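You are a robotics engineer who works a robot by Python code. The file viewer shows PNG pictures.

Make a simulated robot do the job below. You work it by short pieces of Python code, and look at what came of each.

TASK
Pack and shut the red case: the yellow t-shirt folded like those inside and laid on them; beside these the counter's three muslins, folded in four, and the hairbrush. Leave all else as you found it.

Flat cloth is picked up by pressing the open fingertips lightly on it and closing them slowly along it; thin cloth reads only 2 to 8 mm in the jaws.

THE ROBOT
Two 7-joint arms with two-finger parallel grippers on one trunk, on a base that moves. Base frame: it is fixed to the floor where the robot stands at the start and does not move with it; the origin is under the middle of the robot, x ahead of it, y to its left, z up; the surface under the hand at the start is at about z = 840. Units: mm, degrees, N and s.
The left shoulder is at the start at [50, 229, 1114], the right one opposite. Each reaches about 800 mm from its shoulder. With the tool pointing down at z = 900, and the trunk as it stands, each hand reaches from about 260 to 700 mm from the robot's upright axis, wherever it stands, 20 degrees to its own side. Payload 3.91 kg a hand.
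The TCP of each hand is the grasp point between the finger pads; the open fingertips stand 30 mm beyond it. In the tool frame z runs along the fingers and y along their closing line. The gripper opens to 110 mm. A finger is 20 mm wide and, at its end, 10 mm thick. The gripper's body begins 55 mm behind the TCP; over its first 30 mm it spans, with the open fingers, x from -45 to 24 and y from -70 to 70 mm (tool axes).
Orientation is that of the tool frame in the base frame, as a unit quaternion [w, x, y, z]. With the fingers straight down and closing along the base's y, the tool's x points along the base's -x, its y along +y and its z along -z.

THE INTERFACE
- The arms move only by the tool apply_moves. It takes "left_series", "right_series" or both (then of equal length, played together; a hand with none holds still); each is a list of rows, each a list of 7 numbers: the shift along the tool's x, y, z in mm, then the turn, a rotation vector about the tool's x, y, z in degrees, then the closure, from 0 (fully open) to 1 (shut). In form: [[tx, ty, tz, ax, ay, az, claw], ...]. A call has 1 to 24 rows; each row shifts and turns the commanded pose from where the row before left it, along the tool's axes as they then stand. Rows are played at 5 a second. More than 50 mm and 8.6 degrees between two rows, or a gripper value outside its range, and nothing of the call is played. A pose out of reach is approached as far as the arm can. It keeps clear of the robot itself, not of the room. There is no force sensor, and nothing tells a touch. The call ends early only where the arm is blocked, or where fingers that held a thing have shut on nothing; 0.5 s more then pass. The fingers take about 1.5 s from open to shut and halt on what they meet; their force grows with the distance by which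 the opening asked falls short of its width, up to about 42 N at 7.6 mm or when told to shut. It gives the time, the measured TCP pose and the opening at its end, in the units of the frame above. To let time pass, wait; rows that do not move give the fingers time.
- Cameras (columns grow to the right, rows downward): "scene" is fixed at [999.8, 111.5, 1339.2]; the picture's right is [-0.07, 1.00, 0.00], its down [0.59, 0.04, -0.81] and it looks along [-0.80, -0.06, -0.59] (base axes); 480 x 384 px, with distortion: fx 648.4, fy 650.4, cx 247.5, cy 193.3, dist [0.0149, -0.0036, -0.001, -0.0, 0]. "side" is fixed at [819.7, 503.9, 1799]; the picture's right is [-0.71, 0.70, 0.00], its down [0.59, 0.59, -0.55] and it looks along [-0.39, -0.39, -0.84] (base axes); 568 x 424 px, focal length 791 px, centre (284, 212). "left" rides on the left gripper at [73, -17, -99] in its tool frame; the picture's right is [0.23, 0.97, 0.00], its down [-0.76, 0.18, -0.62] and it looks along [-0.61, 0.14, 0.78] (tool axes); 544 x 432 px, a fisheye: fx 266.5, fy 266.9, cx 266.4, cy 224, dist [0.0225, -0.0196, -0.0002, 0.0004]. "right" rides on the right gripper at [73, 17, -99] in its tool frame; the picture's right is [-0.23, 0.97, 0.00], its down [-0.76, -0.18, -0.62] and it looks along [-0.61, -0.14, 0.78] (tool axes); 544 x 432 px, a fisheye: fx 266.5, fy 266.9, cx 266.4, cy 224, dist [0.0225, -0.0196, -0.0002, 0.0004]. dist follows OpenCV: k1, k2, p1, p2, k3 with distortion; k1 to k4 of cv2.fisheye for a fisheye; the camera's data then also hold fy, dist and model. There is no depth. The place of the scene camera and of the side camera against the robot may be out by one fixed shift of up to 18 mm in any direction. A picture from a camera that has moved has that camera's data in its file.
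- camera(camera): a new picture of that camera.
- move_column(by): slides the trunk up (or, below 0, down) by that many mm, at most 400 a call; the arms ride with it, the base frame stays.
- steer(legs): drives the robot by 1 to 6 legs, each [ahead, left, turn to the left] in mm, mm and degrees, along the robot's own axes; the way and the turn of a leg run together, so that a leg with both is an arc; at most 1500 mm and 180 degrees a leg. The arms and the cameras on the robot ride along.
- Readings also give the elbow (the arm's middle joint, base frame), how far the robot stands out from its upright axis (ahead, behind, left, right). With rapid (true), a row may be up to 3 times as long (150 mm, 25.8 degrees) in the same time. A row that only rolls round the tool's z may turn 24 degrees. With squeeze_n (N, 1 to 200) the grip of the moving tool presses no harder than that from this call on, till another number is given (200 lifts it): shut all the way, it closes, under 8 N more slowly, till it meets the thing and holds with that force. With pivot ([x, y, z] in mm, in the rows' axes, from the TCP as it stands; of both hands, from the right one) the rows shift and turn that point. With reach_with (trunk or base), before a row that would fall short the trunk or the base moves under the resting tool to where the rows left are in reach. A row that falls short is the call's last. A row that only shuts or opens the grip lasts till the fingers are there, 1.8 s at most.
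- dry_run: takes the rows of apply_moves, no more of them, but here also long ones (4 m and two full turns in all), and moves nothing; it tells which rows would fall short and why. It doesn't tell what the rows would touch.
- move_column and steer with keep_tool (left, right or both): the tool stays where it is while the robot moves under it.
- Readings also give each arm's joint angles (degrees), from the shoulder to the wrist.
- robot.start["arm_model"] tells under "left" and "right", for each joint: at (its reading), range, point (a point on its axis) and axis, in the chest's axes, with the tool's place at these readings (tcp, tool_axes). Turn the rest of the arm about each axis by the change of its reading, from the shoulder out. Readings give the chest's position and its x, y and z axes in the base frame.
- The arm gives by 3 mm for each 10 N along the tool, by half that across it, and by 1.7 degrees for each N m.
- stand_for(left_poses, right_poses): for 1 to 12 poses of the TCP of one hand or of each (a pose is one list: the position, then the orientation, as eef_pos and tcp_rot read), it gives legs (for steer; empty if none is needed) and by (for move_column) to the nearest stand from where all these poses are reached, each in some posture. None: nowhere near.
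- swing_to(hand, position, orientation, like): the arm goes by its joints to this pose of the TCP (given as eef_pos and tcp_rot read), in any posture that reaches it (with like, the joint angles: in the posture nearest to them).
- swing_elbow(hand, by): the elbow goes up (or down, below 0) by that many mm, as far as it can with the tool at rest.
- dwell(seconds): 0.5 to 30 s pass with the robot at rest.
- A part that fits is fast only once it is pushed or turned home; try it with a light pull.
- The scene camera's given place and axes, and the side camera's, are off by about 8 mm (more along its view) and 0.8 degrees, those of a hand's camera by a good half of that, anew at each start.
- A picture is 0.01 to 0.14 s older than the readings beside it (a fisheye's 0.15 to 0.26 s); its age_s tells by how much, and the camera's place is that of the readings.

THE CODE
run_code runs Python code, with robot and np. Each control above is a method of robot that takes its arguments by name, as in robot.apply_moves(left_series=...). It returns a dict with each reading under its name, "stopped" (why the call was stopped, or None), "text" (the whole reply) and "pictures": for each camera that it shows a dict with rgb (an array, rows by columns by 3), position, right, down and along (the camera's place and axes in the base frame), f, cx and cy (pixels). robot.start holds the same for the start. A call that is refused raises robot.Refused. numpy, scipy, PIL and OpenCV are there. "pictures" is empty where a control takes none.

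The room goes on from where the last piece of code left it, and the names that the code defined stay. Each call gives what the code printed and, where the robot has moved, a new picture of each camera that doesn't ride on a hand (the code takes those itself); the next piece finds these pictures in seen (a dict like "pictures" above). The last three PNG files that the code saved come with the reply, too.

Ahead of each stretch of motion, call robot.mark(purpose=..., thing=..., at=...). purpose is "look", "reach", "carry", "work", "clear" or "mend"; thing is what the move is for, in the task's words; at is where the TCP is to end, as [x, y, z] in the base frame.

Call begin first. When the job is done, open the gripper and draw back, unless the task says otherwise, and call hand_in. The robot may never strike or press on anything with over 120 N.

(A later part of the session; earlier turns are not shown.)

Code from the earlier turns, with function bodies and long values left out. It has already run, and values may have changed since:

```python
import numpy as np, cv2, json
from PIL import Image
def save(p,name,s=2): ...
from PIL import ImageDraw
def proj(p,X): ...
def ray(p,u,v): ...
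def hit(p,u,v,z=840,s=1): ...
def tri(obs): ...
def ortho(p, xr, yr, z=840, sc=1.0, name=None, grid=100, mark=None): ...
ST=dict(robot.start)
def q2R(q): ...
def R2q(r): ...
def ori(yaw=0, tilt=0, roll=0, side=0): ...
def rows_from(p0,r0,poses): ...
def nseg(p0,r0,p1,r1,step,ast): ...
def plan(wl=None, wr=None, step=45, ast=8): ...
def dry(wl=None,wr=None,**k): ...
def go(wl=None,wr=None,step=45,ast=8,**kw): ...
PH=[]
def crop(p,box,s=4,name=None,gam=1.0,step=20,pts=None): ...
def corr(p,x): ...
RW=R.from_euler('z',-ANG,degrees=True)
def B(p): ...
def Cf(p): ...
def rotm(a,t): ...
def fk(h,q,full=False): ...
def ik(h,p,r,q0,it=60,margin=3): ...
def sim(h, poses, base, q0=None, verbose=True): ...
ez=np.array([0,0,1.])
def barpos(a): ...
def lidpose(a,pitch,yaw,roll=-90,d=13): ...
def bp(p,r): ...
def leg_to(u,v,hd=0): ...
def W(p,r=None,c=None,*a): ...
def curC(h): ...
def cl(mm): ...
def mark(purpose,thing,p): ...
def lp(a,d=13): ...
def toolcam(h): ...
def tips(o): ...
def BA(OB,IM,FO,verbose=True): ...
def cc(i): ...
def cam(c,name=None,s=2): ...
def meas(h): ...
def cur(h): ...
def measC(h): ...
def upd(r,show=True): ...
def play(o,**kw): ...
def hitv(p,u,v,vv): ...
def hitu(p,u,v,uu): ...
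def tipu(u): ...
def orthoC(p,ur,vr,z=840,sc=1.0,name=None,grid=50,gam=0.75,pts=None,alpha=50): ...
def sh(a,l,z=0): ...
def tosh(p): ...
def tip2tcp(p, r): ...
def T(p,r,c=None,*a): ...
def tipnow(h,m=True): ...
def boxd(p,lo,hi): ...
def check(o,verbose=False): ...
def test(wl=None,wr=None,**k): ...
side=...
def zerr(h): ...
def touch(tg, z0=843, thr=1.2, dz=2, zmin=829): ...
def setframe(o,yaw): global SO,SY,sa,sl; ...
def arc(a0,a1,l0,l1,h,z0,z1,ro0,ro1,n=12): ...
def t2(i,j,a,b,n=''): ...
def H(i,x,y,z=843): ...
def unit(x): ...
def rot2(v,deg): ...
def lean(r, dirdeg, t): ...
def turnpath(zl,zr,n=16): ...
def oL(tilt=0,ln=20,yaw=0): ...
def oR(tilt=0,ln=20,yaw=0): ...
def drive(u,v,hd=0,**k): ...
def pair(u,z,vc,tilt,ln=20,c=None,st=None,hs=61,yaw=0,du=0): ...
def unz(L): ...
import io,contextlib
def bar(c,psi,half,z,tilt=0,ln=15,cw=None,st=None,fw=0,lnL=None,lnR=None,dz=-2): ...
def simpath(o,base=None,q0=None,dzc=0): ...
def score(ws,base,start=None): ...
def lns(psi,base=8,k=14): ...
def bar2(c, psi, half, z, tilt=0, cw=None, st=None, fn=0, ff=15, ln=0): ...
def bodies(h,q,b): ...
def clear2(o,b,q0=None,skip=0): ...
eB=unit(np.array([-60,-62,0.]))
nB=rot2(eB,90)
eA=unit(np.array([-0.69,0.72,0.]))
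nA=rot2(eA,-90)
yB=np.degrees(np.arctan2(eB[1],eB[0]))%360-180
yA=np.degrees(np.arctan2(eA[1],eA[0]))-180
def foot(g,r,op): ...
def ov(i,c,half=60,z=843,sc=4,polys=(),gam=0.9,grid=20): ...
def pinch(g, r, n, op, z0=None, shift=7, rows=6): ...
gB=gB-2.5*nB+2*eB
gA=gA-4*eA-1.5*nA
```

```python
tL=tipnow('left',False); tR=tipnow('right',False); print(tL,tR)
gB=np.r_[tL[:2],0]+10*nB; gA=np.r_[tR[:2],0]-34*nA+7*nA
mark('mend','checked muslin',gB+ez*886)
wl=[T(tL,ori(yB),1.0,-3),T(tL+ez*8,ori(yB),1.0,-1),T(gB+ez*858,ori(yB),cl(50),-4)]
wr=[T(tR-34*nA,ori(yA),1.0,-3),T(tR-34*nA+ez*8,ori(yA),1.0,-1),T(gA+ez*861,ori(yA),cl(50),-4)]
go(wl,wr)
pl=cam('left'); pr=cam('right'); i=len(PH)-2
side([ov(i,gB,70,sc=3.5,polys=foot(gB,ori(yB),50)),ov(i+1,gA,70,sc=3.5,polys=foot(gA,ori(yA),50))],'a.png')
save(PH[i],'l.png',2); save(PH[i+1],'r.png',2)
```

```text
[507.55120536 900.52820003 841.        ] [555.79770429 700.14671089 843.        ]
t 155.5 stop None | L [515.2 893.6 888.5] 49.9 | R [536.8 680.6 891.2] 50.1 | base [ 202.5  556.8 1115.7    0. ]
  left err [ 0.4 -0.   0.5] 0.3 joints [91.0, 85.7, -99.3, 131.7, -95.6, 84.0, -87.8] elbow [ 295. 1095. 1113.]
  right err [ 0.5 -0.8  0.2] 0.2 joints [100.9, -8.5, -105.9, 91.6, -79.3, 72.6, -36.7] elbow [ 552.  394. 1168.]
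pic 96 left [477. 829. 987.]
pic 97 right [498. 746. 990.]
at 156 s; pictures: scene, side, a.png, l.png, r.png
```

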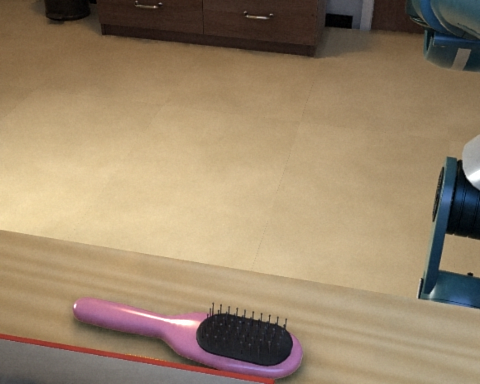

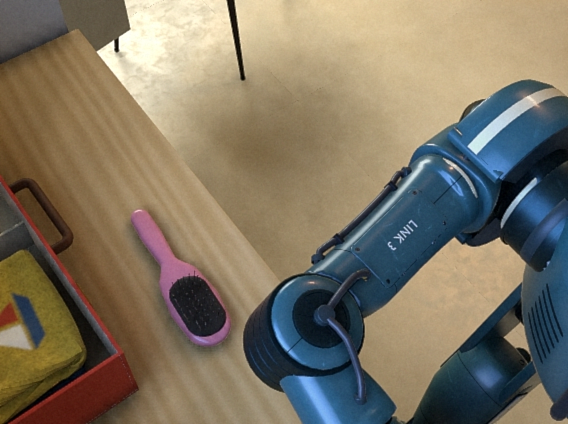

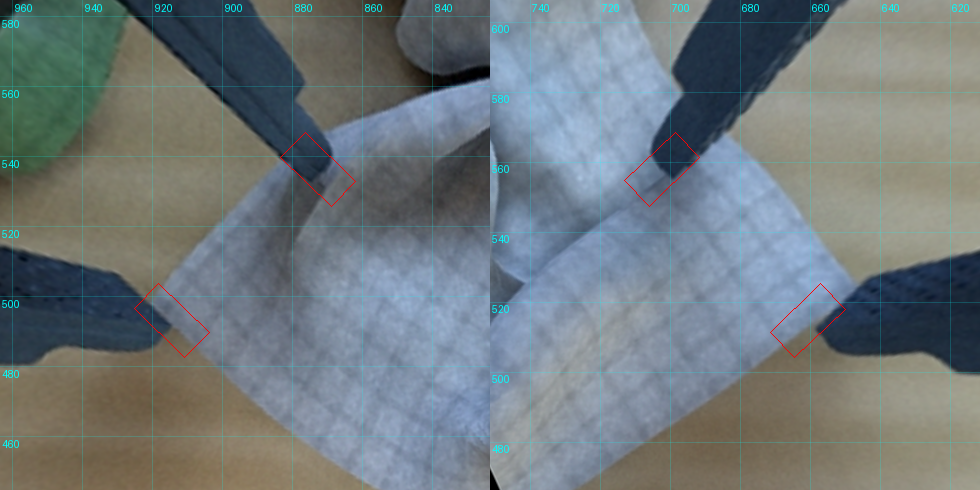

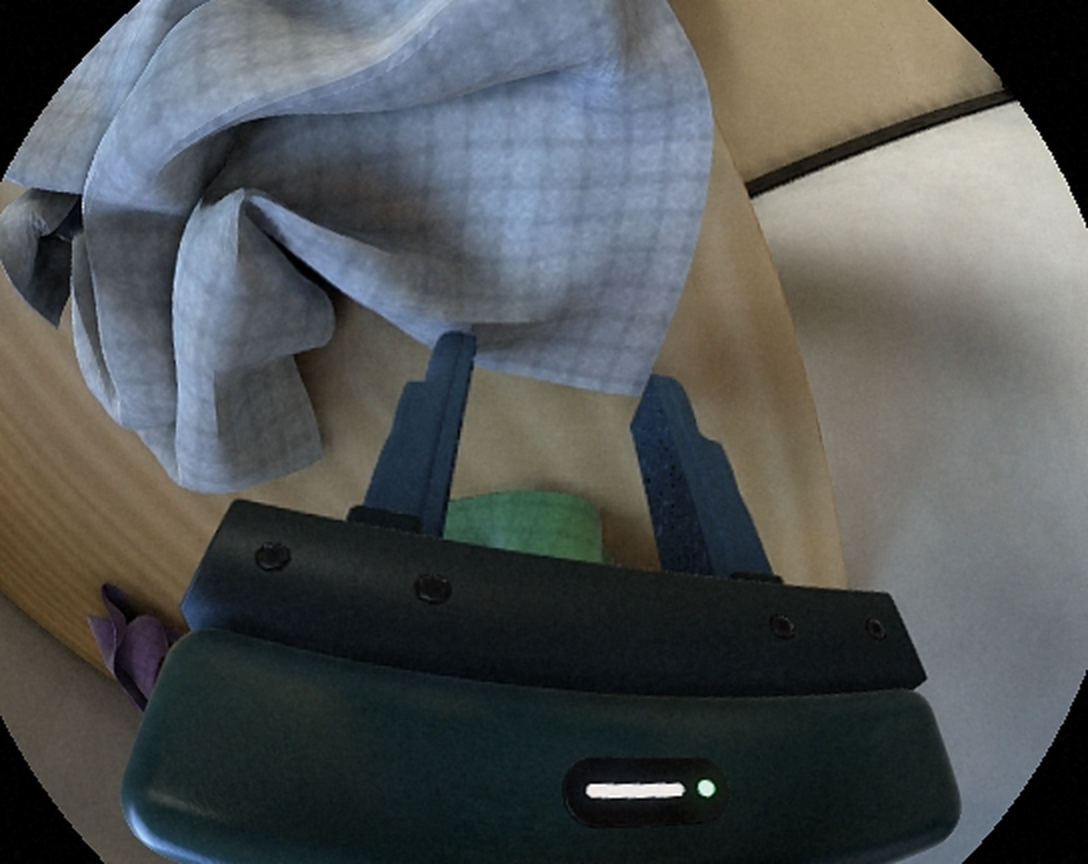

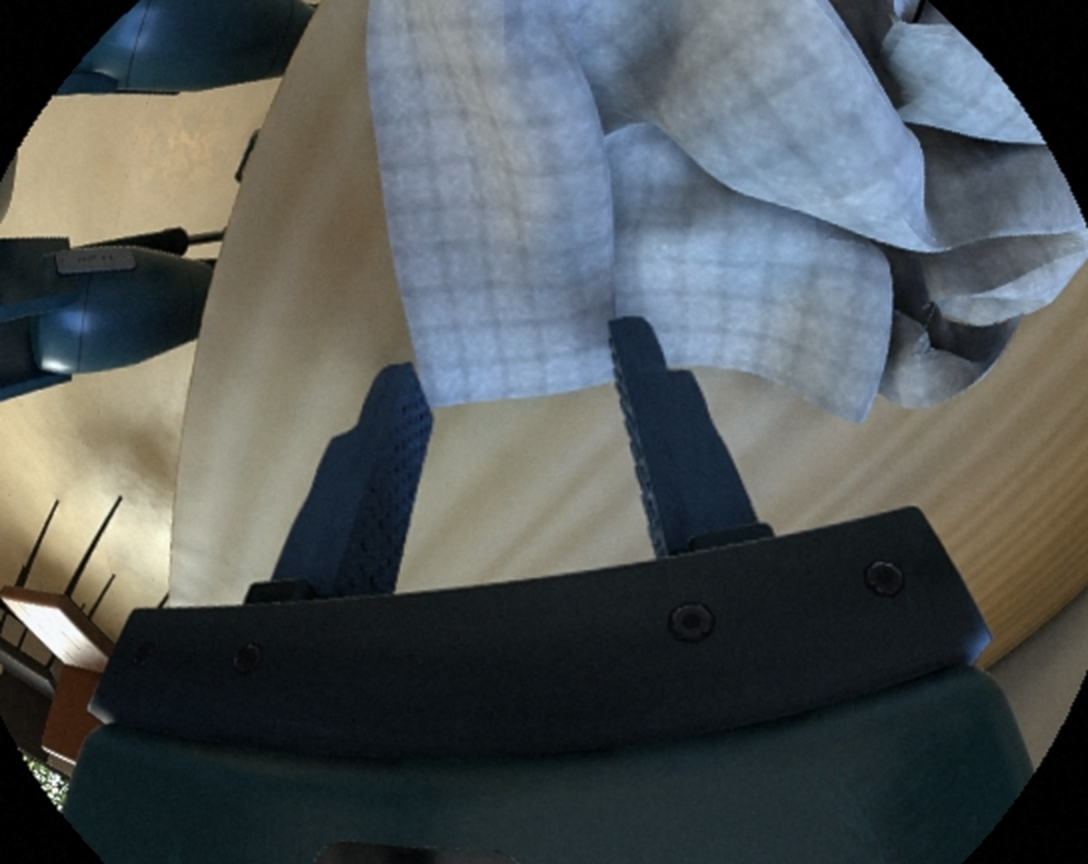

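```python
pB=np.array([499,919.5,0.]); pA=np.array([524,646,0.]); eA=unit(np.array([-42,64,0.])); nA=rot2(eA,-90); yA=-56.7
gB=pB+15*eB+(5+21)*nB; gA=pA+14*eA+(5+21)*nA
def pinch(g,r,n,op,z0=None,shift=0,rows=8,thr=1.0):
    z0=z0 or {'left':840,'right':842.5}
    z=touch({h:(g[h],r[h],cl(op[h])) for h in g},z0={h:z0[h] for h in g},thr=thr,dz=2)
    w={h:[T(np.r_[g[h][:2],z[h]]+shift*n[h],r[h],1.0,-rows)] for h in g}
    go(w.get('left'),w.get('right'))
    return z
side([ov(96,gB,70,sc=3.5,polys=foot(gB,ori(yB),42)),ov(97,gA,70,sc=3.5,polys=foot(gA,ori(yA),42))],'a.png')
mark('reach','checked muslin',gB+ez*871)
zt=pinch({'left':gB,'right':gA},{'left':ori(yB),'right':ori(yA)},{'left':nB,'right':nA},{'left':42,'right':42})
pl=cam('left','l.png'); pr=cam('right','r.png')
```

```text
left cmd 840 give 0.7 tip [507.3 890.9 841.1] | right cmd 842.5 give 1.6 tip [537.4 672.6 844.2] | 
left cmd 838 give 2.5 tip [507.4 890.7 840.9] | right cmd 842.5 give 1.6 tip [537.4 672.5 844.2] | 
t 160.3 stop None | L [506.9 890.7 870.9] 2.0 | R [537.6 671.1 874.6] 2.0 | base [ 202.5  556.9 1115.8    0. ]
  left err [-0.3  0.1  2.9] 0.3 joints [88.1, 86.3, -100.7, 133.0, -99.0, 80.8, -86.5] elbow [ 292. 1095. 1111.]
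  right err [-0.5 -0.8  2.1] 0.3 joints [99.9, -7.3, -108.2, 93.2, -80.9, 70.2, -25.8] elbow [ 554.  387. 1162.]
pic 98 left [468. 826. 969.]
pic 99 right [511. 742. 974.]
at 160 s; pictures: scene, side, a.png, l.png, r.png
```

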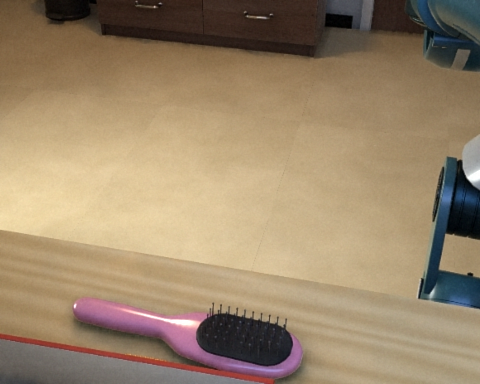

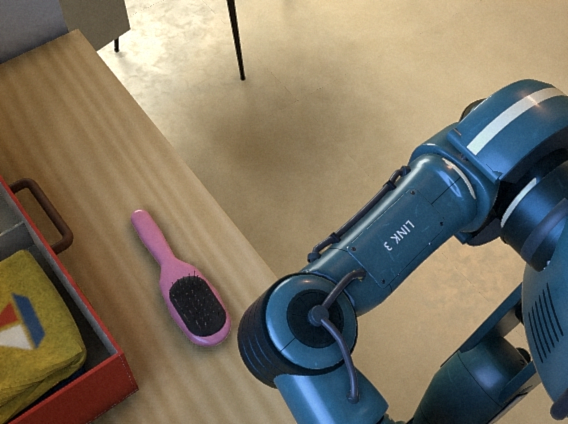

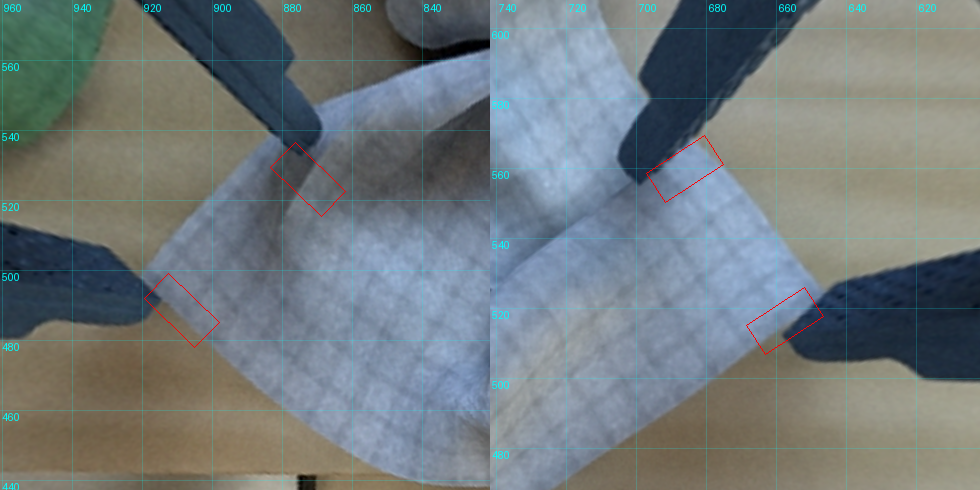

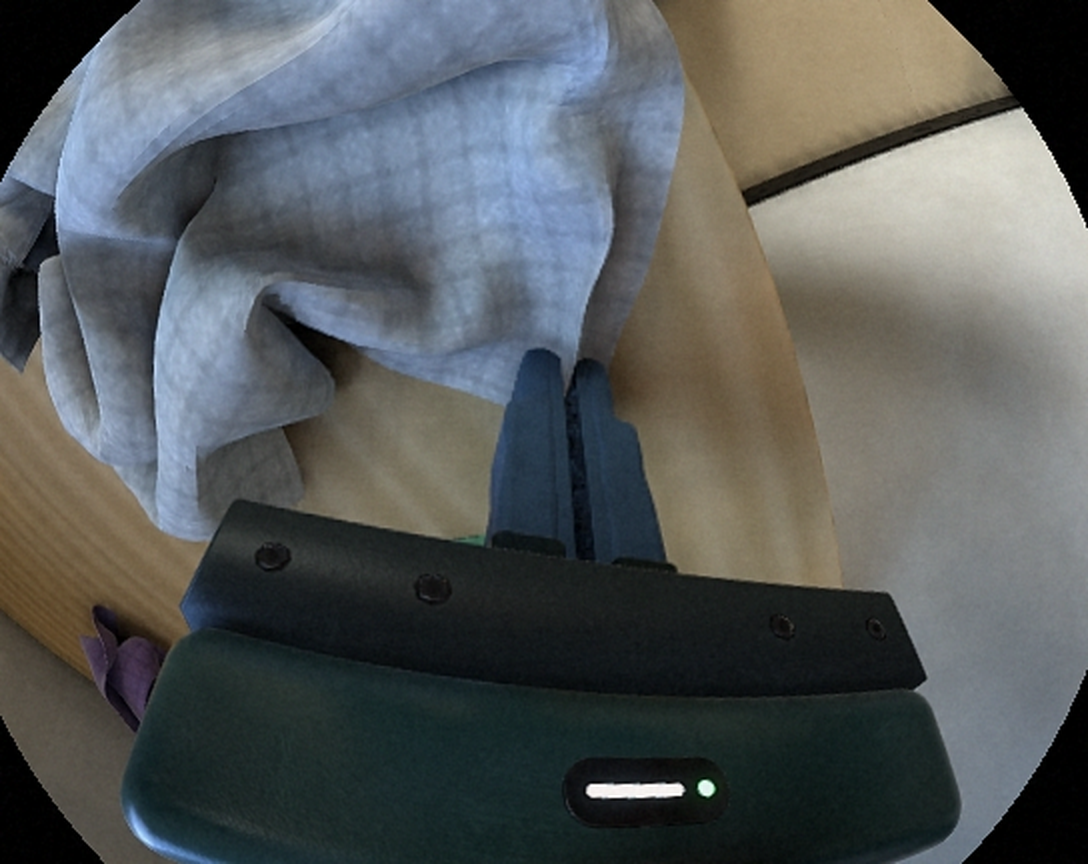

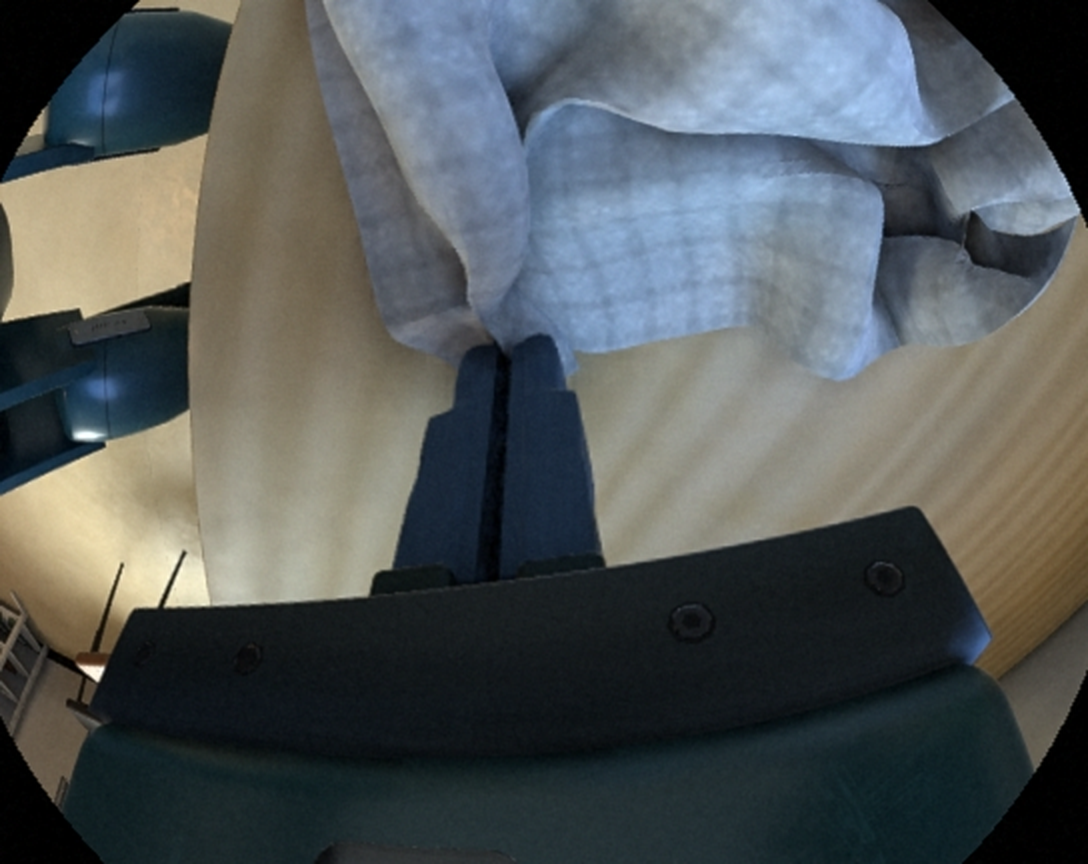

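```python
def test(wl=None,wr=None,**k):
    o=plan(wl,wr,**k)
    with contextlib.redirect_stdout(io.StringIO()) as ss: check(o)
    print(ss.getvalue().strip()); return 'every row' in dry(wl,wr,**k)['text']
psi=-60; f=rot2([1,0,0],psi); l=rot2([0,1,0],psi); cfree=np.array([635,630,0.])
ws=[(T([512,888,885],ori(50),1.0,25),T([540,665,885],ori(-60),1.0,25)),
    bar2((575,745),0,130,1000,0,1.0,35,fn=3,ff=8),bar2((610,690),-30,137,1110,0,1.0,35,fn=8,ff=18),bar2(cfree-30*f,psi,138,1160,0,1.0,35,fn=10,ff=22)]
wl,wr=unz(ws)
mark('work','checked muslin',Cf(wl[-1][0]))
if test(wl,wr):
    go(wl,wr)
    pl=cam('left','l.png'); pr=cam('right','r.png')
```

```text
left ik 0.0 case 516 (row 16) lid 487 wall/counter 1 q [ 116.   33.  -80.   83.  -88.  102. -100.]
right ik 0.0 case 239 (row 0) lid 384 wall/counter 109 q [144.  11. -93. 100. -47.  89.  58.]
hands apart 58 (row 3)
17 rows: every row is in reach
t 164.3 stop None | L [ 728.5  724.9 1193.6] 2.0 | R [ 494.2  587.7 1190.1] 2.0 | base [ 202.5  556.9 1115.2    0. ]
  left err [-0.1 -0.   0.7] 0.2 joints [118.2, 32.8, -84.1, 82.4, -85.5, 100.5, -99.8] elbow [ 491.  938. 1245.]
  right err [-0.7  0.7  0.1] 0.5 joints [144.7, 11.0, -93.1, 100.0, -46.6, 88.8, 57.4] elbow [ 431.  289. 1366.]
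pic 100 left [ 642.  673. 1266.]
pic 101 right [ 547.  610. 1300.]
at 166 s; pictures: scene, side, l.png, r.png
```

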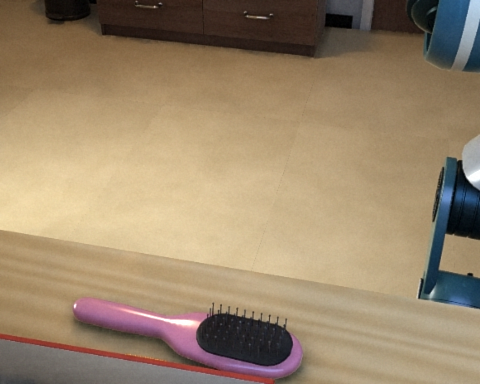

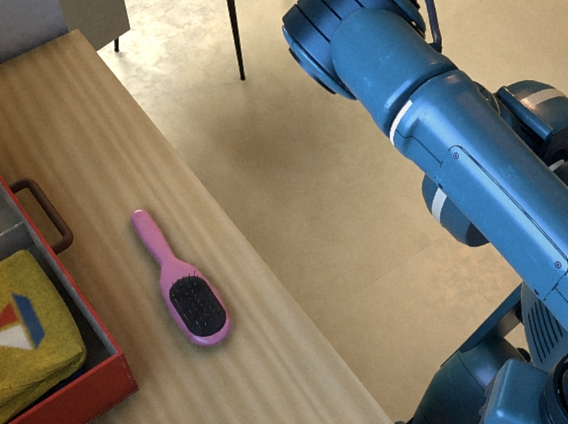

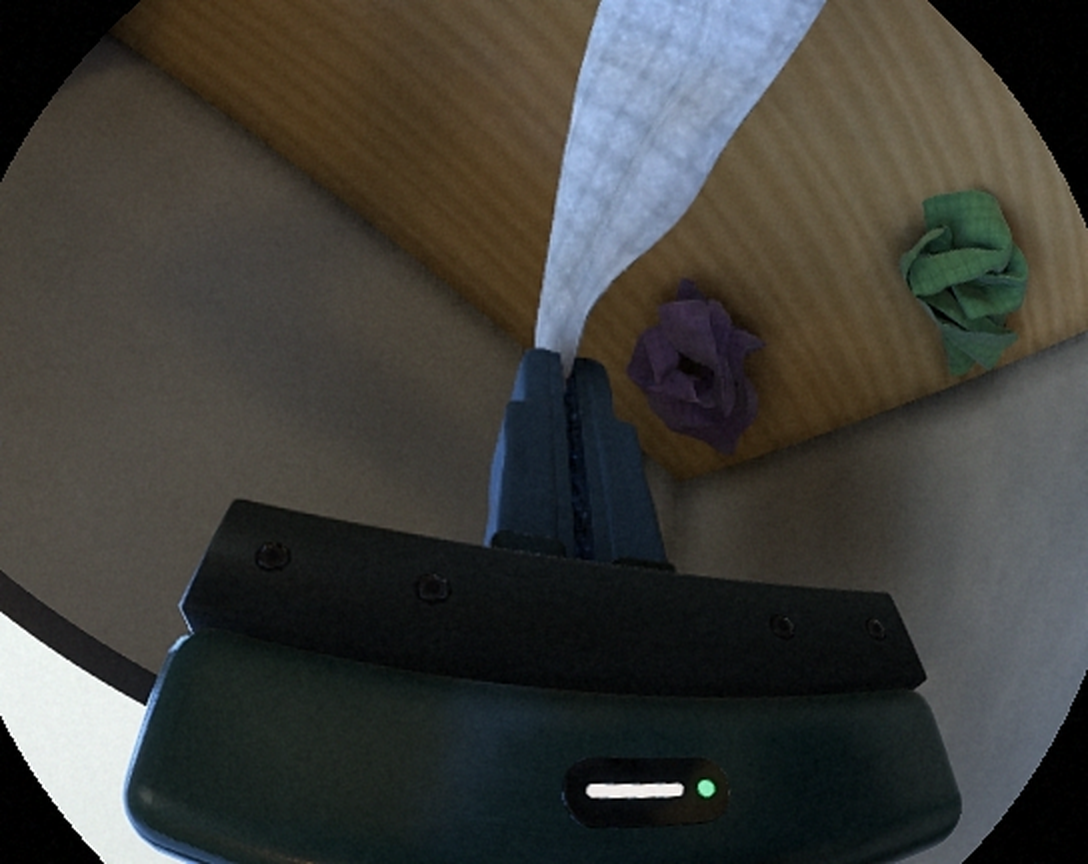

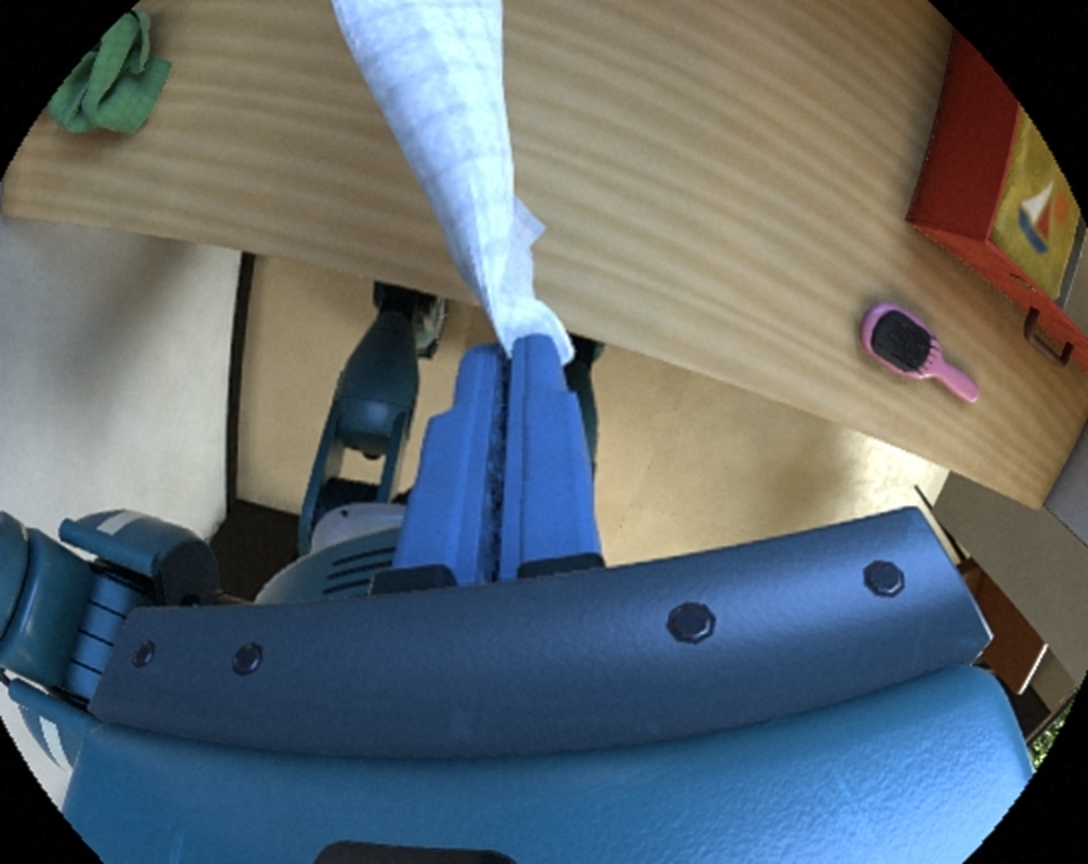

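```python
ws=[bar2(cfree-12*f,psi,140,1125,0,1.0,25,fn=8,ff=22),bar2(cfree+170*f,psi,141,968,0,1.0,28,fn=0,ff=18)]
wl,wr=unz(ws)
mark('work','checked muslin',Cf(wl[-1][0]))
if test(wl,wr):
    go(wl,wr)
    pl=cam('left','l.png'); pr=cam('right','r.png'); i=len(PH)-2
    side([orthoC(cc(k),(430,900),(330,800),z=842,sc=1.15,gam=0.8) for k in (i,i+1)],'a.png')
```

```text
left ik 0.1 case 272 (row 10) lid 284 wall/counter 158 q [  98.   -2.  -93.   45.  -94.   82. -103.]
right ik 0.0 case 155 (row 10) lid 337 wall/counter 210 q [ 123.   39. -115.  116.  -69.   77.   39.]
hands apart 75 (row 10)
11 rows: every row is in reach
t 169.4 stop None | L [ 834.   553.1 1000.2] 2.0 | R [596.6 411.9 996.1] 2.0 | base [ 202.5  556.8 1115.5    0. ]
  left err [ 0.6 -0.1 -0.5] 0.2 joints [98.1, -1.9, -92.2, 44.4, -94.9, 82.5, -103.0] elbow [ 558.  756. 1158.]
  right err [-0.7 -0.4 -0.2] 0.2 joints [123.8, 39.2, -116.0, 116.0, -69.1, 76.3, 38.4] elbow [ 465.  146. 1248.]
pic 102 left [ 753.  502. 1079.]
pic 103 right [ 666.  434. 1096.]
at 170 s; pictures: scene, side, l.png, r.png, a.png
```

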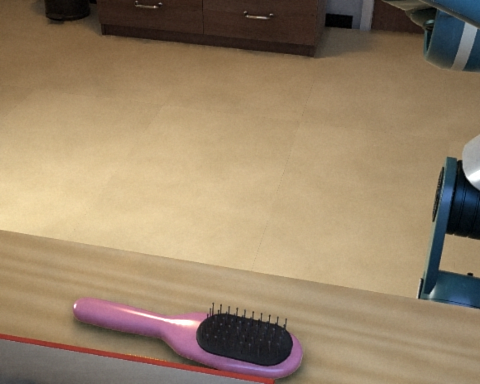

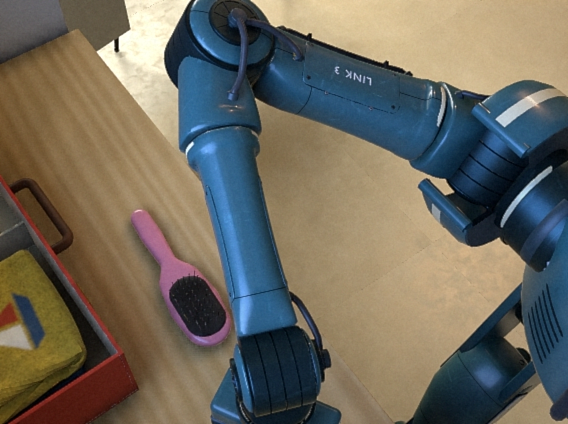

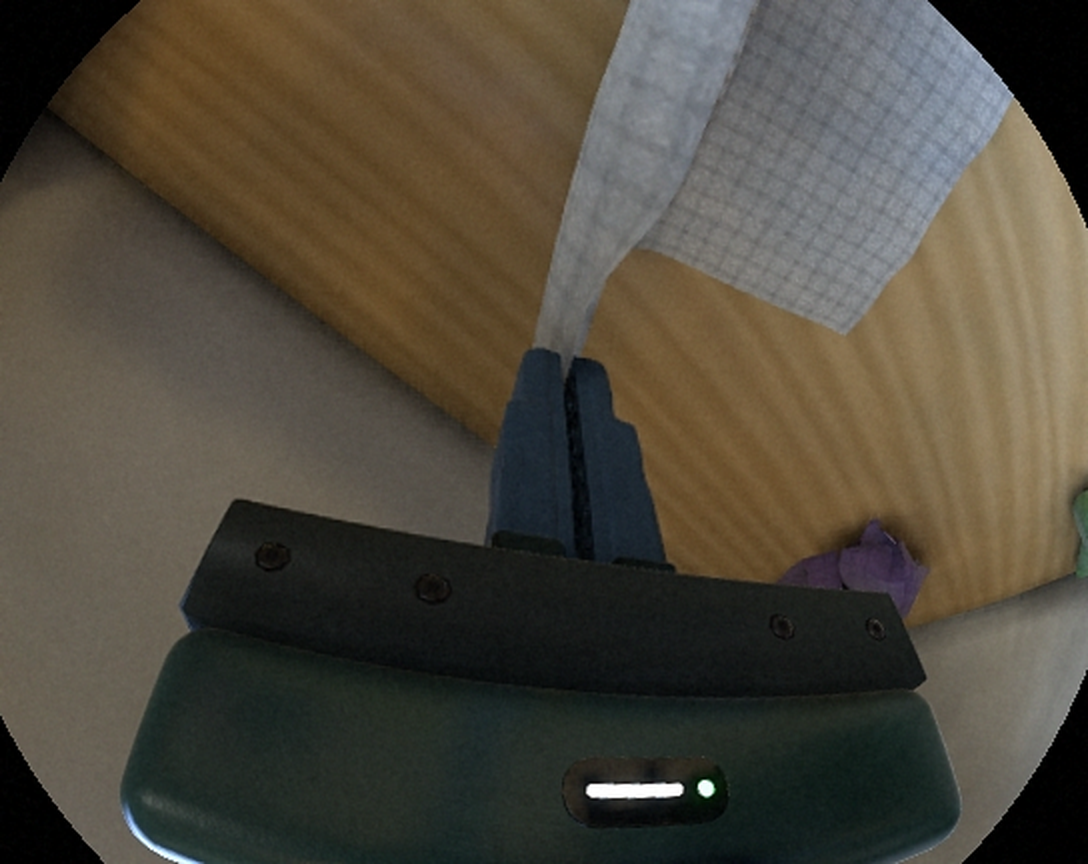

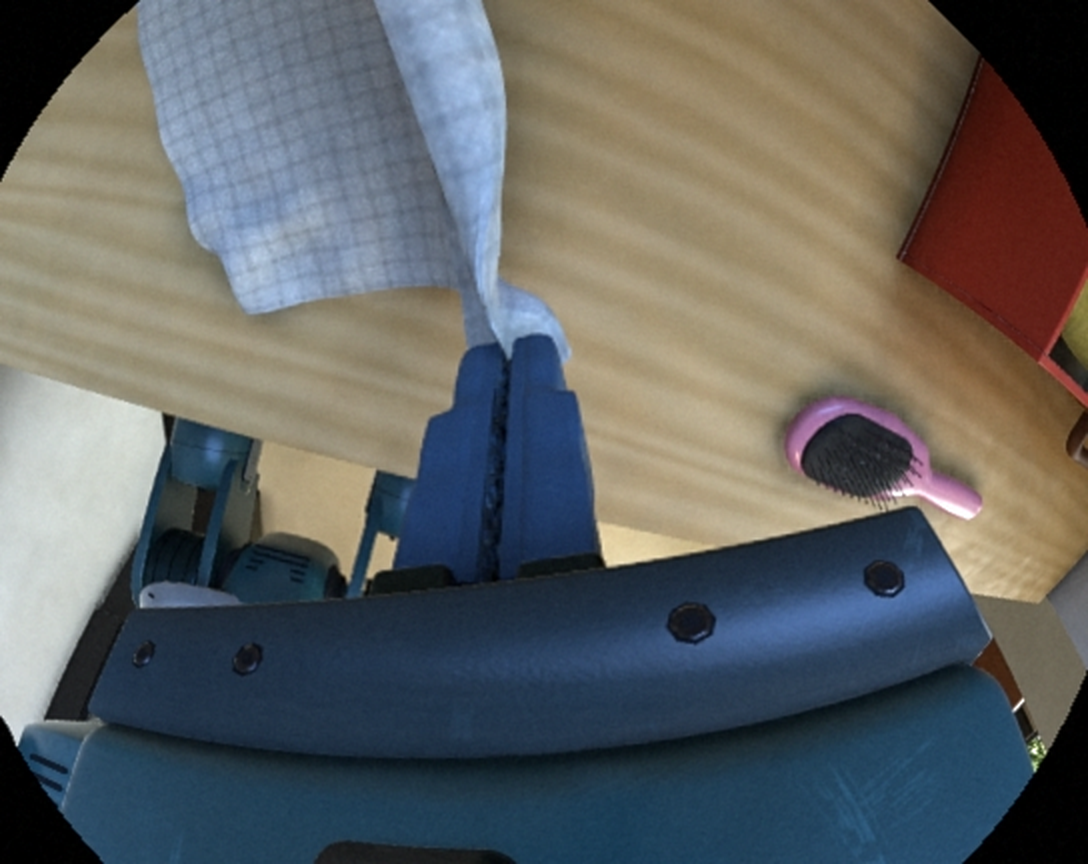

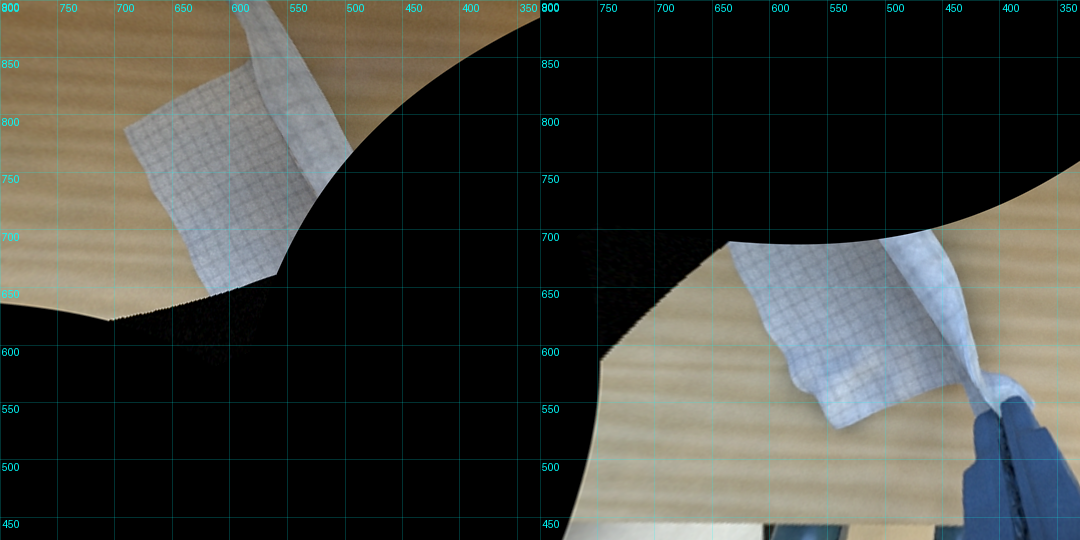

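```python
def orthoF(i,o,psi,ar,lr,z=842,sc=2.0,gam=0.8,grid=25,polys=(),pts=()):
    p=cc(i) if isinstance(i,(int,np.integer)) else i
    f=rot2([1,0,0],psi); l=rot2([0,1,0],psi); o=np.array([o[0],o[1],0.])
    Wd=int((lr[1]-lr[0])*sc);Hh=int((ar[1]-ar[0])*sc)
    L,A=np.meshgrid(lr[1]-np.arange(Wd)/sc,ar[1]-np.arange(Hh)/sc)
    X=o+A[...,None]*f+L[...,None]*l+z*ez
    uv=proj(p,RW.apply(X.reshape(-1,3)).reshape(Hh,Wd,3)).astype(np.float32)
    a=((p['rgb']/255.)**gam*255).astype(np.uint8)
    im=Image.fromarray(cv2.remap(a,uv[...,0],uv[...,1],cv2.INTER_CUBIC)); d=ImageDraw.Draw(im,'RGBA')
    for x in range(int(np.ceil(ar[0]/grid))*grid,int(ar[1])+1,grid):
        v=(ar[1]-x)*sc; d.line([(0,v),(Wd,v)],fill=(0,255,255,45)); d.text((2,v+1),str(x),fill=(0,255,255,255))
    for y in range(int(np.ceil(lr[0]/grid))*grid,int(lr[1])+1,grid):
        u=(lr[1]-y)*sc; d.line([(u,0),(u,Hh)],fill=(0,255,255,45)); d.text((u+2,2),str(y),fill=(0,255,255,255))
    px=lambda q:((lr[1]-(np.r_[q[:2],0]-o)@l)*sc,(ar[1]-(np.r_[q[:2],0]-o)@f)*sc)
    for P in polys: d.line([px(q) for q in P],fill=(255,0,0,255))
    for q in pts:
        u,v=px(q); d.line([(u-5,v),(u+5,v)],fill=(255,0,0,255)); d.line([(u,v-5),(u,v+5)],fill=(255,0,0,255))
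    return im
def stack(ims,name):
    M=Image.new('RGB',(max(i.width for i in ims),sum(i.height for i in ims))); y=0
    for i in ims: M.paste(i,(0,y)); y+=i.height
    M.save(name)
stack([orthoF(k,cfree,psi,(-20,200),(-200,200),sc=2.4) for k in (102,103)],'a.png')
for X in (H(102,846,334,841),H(103,250,314,841),tipnow('left'),tipnow('right')): print(X.round(1),((X-cfree)@f).round(1),((X-cfree)@l).round(1))
```

```text
[787.1 693.7 841. ] 20.9 163.6
[526.9 541.3 841. ] 22.8 -138.0
[842.7 553.2 967.5] 170.4 141.4
[597.2 411.8 965.8] 170.1 -141.8
at 170 s; pictures: a.png
```

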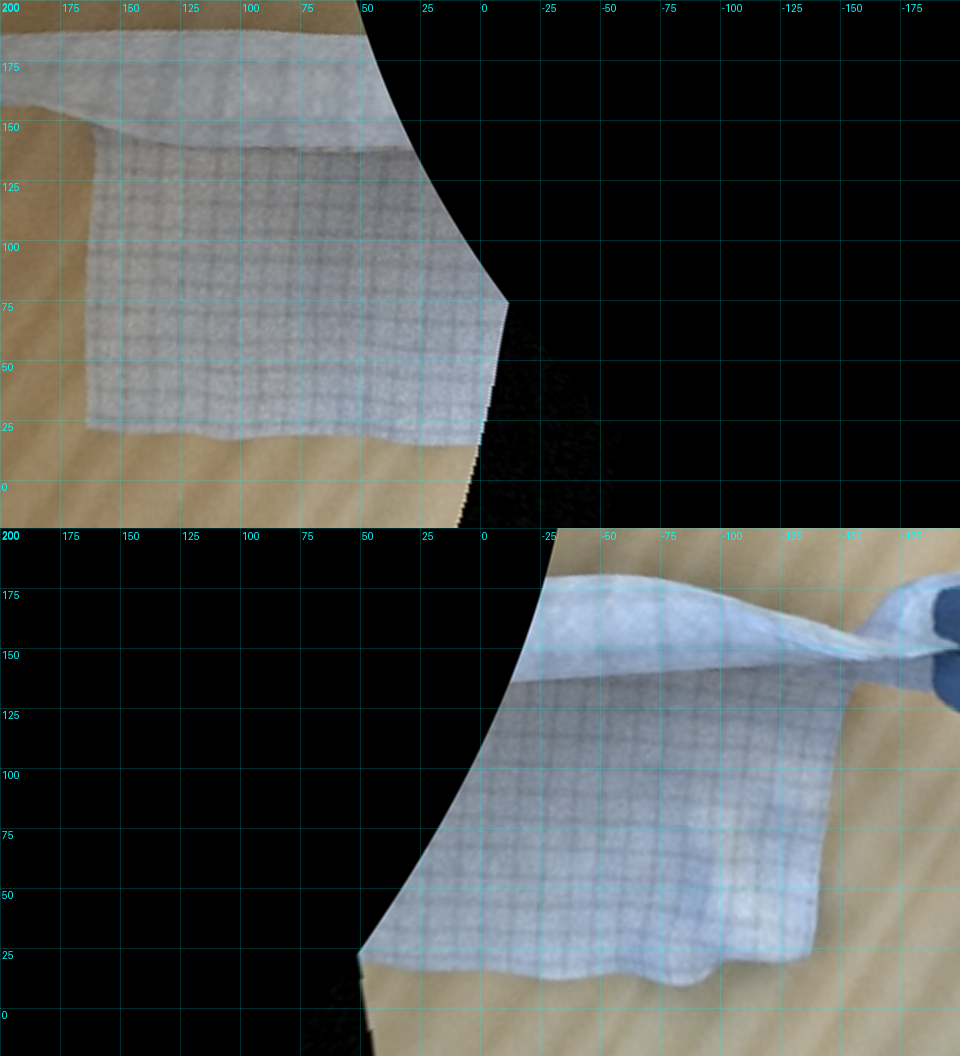

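```python
ws=[bar2(cfree+182*f+2*l,psi,141,955,0,1.0,25,fn=0,ff=18),
    bar2(cfree+120*f+8*l,psi,141,908,0,1.0,25,fn=0,ff=10),
    bar2(cfree+63*f+10*l,psi,141,863,0,1.0,22,fn=0,ff=3)]
def two(c,psi,half,zl,zr,cw,st,rl=None,rr=None):
    l=rot2([0,1,0],psi); c=np.array([c[0],c[1],0.])
    return T(c+half*l+ez*zl,oL(0,0,psi) if rl is None else rl,cw,st),T(c-half*l+ez*zr,oR(0,0,psi) if rr is None else rr,cw,st)
ws+=[two(cfree+67*f+10*l,psi,141,846,849,1.0,-2),two(cfree+45*f+10*l,psi,141,846,849,cl(46),-6)]
wl,wr=unz(ws)
mark('work','checked muslin',Cf(wl[-1][0]))
if test(wl,wr):
    go(wl,wr)
    pl=cam('left','l.png'); pr=cam('right','r.png'); i=len(PH)-2
    stack([orthoF(k,cfree,psi,(-20,200),(-200,200),sc=2.4) for k in (i,i+1)],'a.png')
```

```text
left ik 0.0 case 259 (row 0) lid 272 wall/counter 91 q [  87.   16.  -94.   59.  -90.   84. -107.]
right ik 0.1 case 137 (row 0) lid 326 wall/counter 94 q [ 110.   16. -119.  116.  -81.   61.   63.]
hands apart 75 (row 0)
17 rows: every row is in reach
t 173.7 stop None | L [788.2 666.9 875.4] 46.3 | R [543.5 525.4 879.2] 46.3 | base [ 202.5  556.8 1114.7    0. ]
  left err [-0.1  0.4 -0.6] 0.1 joints [86.6, 16.2, -93.8, 58.5, -90.2, 84.3, -107.5] elbow [ 555.  854. 1096.]
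  right err [-0.5 -0.1  0.2] 0.2 joints [110.2, 16.0, -118.8, 116.7, -81.7, 61.5, 63.7] elbow [ 539.  261. 1210.]
pic 104 left [734. 615. 974.]
pic 105 right [615. 548. 978.]
at 174 s; pictures: scene, side, l.png, r.png, a.png
```

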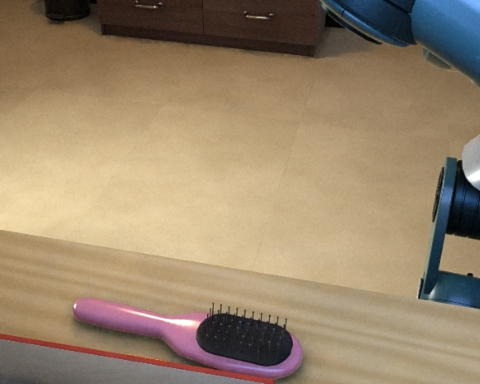

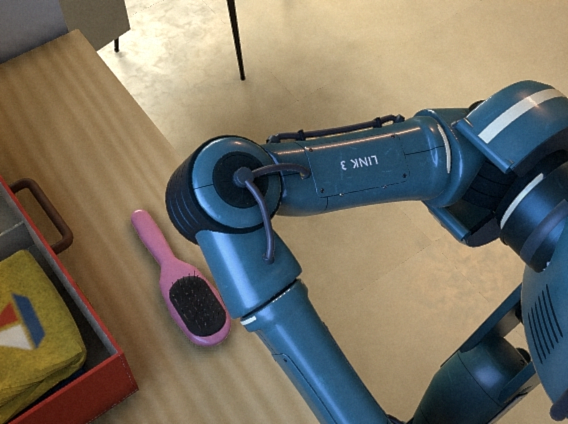

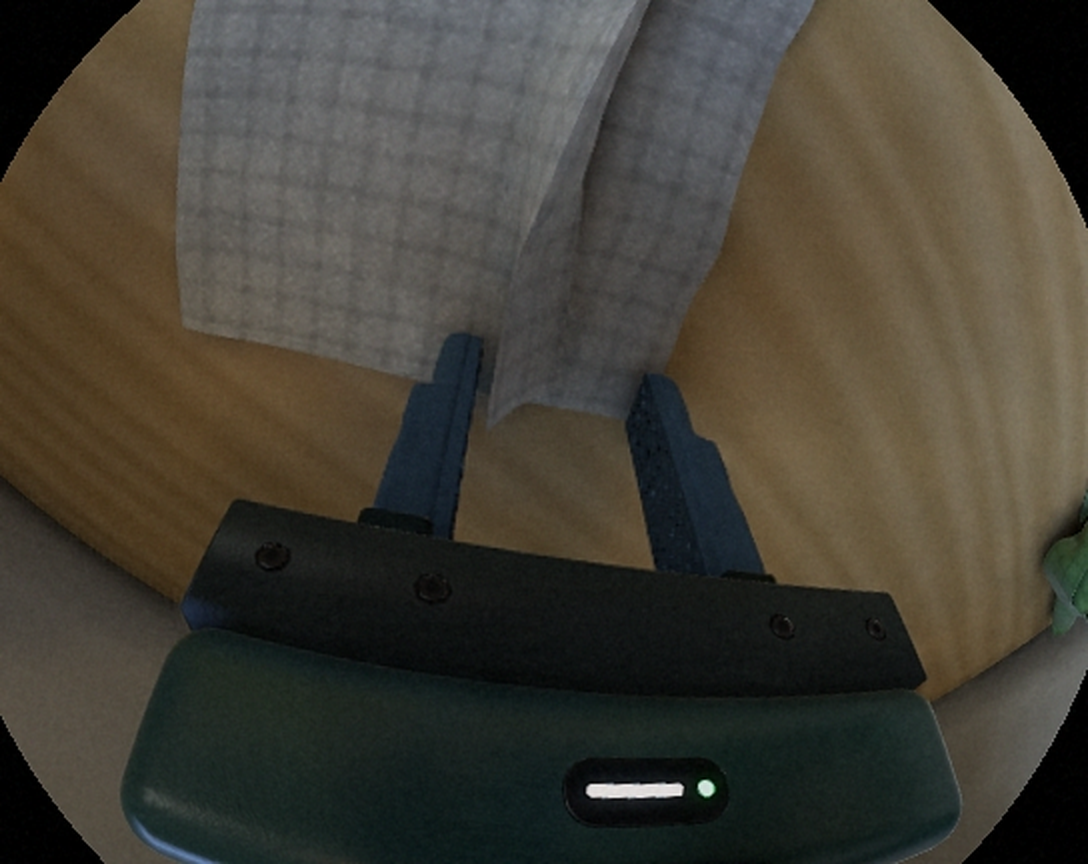

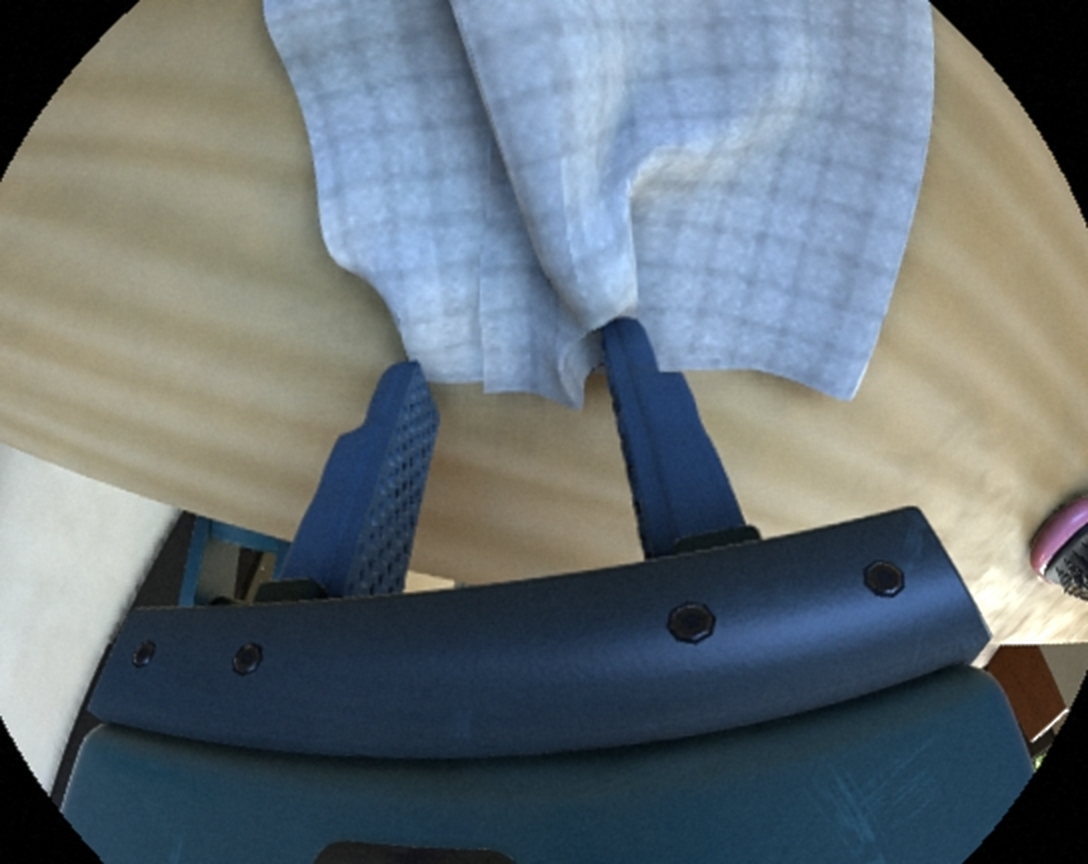

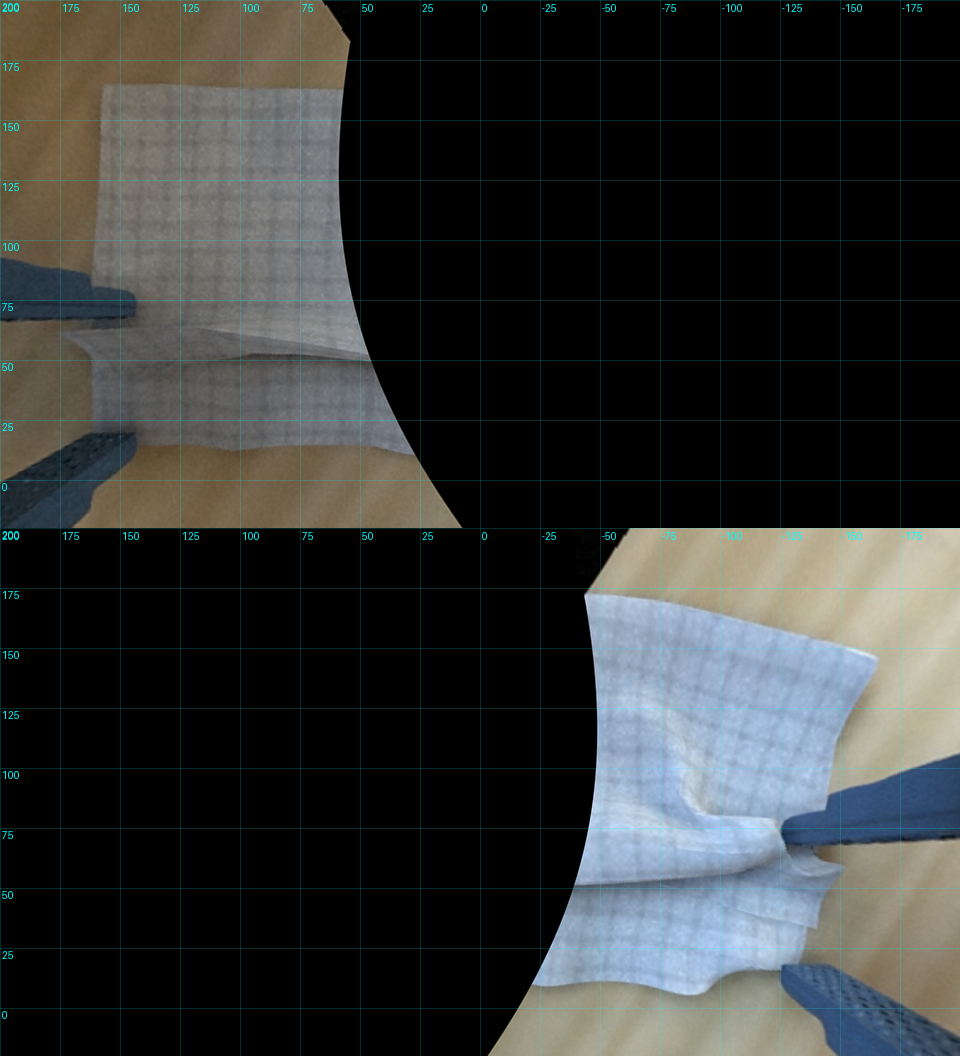

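```python
def AL(a,ll,z=0): return cfree+a*f+ll*l+ez*z
rL=oL(0,0,psi); rR=oR(0,0,psi)
wl=[T(AL(46,150,868),rL,cl(46),20),T(AL(70,150,872),rL,cl(26),-3)]
wr=[T(AL(46,-131,872),rR,cl(46),20),T(AL(74,-131,876),rR,cl(48),-3)]
mark('mend','checked muslin',Cf(wl[-1][0]))
go(wl,wr)
pl=cam('left','l.png'); pr=cam('right','r.png'); i=len(PH)-2
side([orthoF(i,cfree,psi,(0,180),(60,190),sc=4,grid=20,polys=foot(AL(70,150),rL,26)),orthoF(i+1,cfree,psi,(0,180),(-180,-50),sc=4,grid=20,polys=foot(AL(74,-131),rR,48))],'a.png')
```

```text
t 175.2 stop None | L [799.9 644.4 902.3] 25.9 | R [558.  500.2 906.4] 46.3 | base [ 202.5  556.8 1115.1    0. ]
  left err [0.  0.  0.3] 0.2 joints [88.8, 10.7, -92.7, 51.5, -89.0, 87.1, -109.3] elbow [ 560.  825. 1108.]
  right err [-0.6 -0.2  0.4] 0.2 joints [113.5, 21.8, -118.0, 117.5, -78.1, 64.2, 57.6] elbow [ 526.  230. 1224.]
pic 106 left [ 746.  593. 1001.]
pic 107 right [ 630.  522. 1005.]
at 175 s; pictures: scene, side, l.png, r.png, a.png
```

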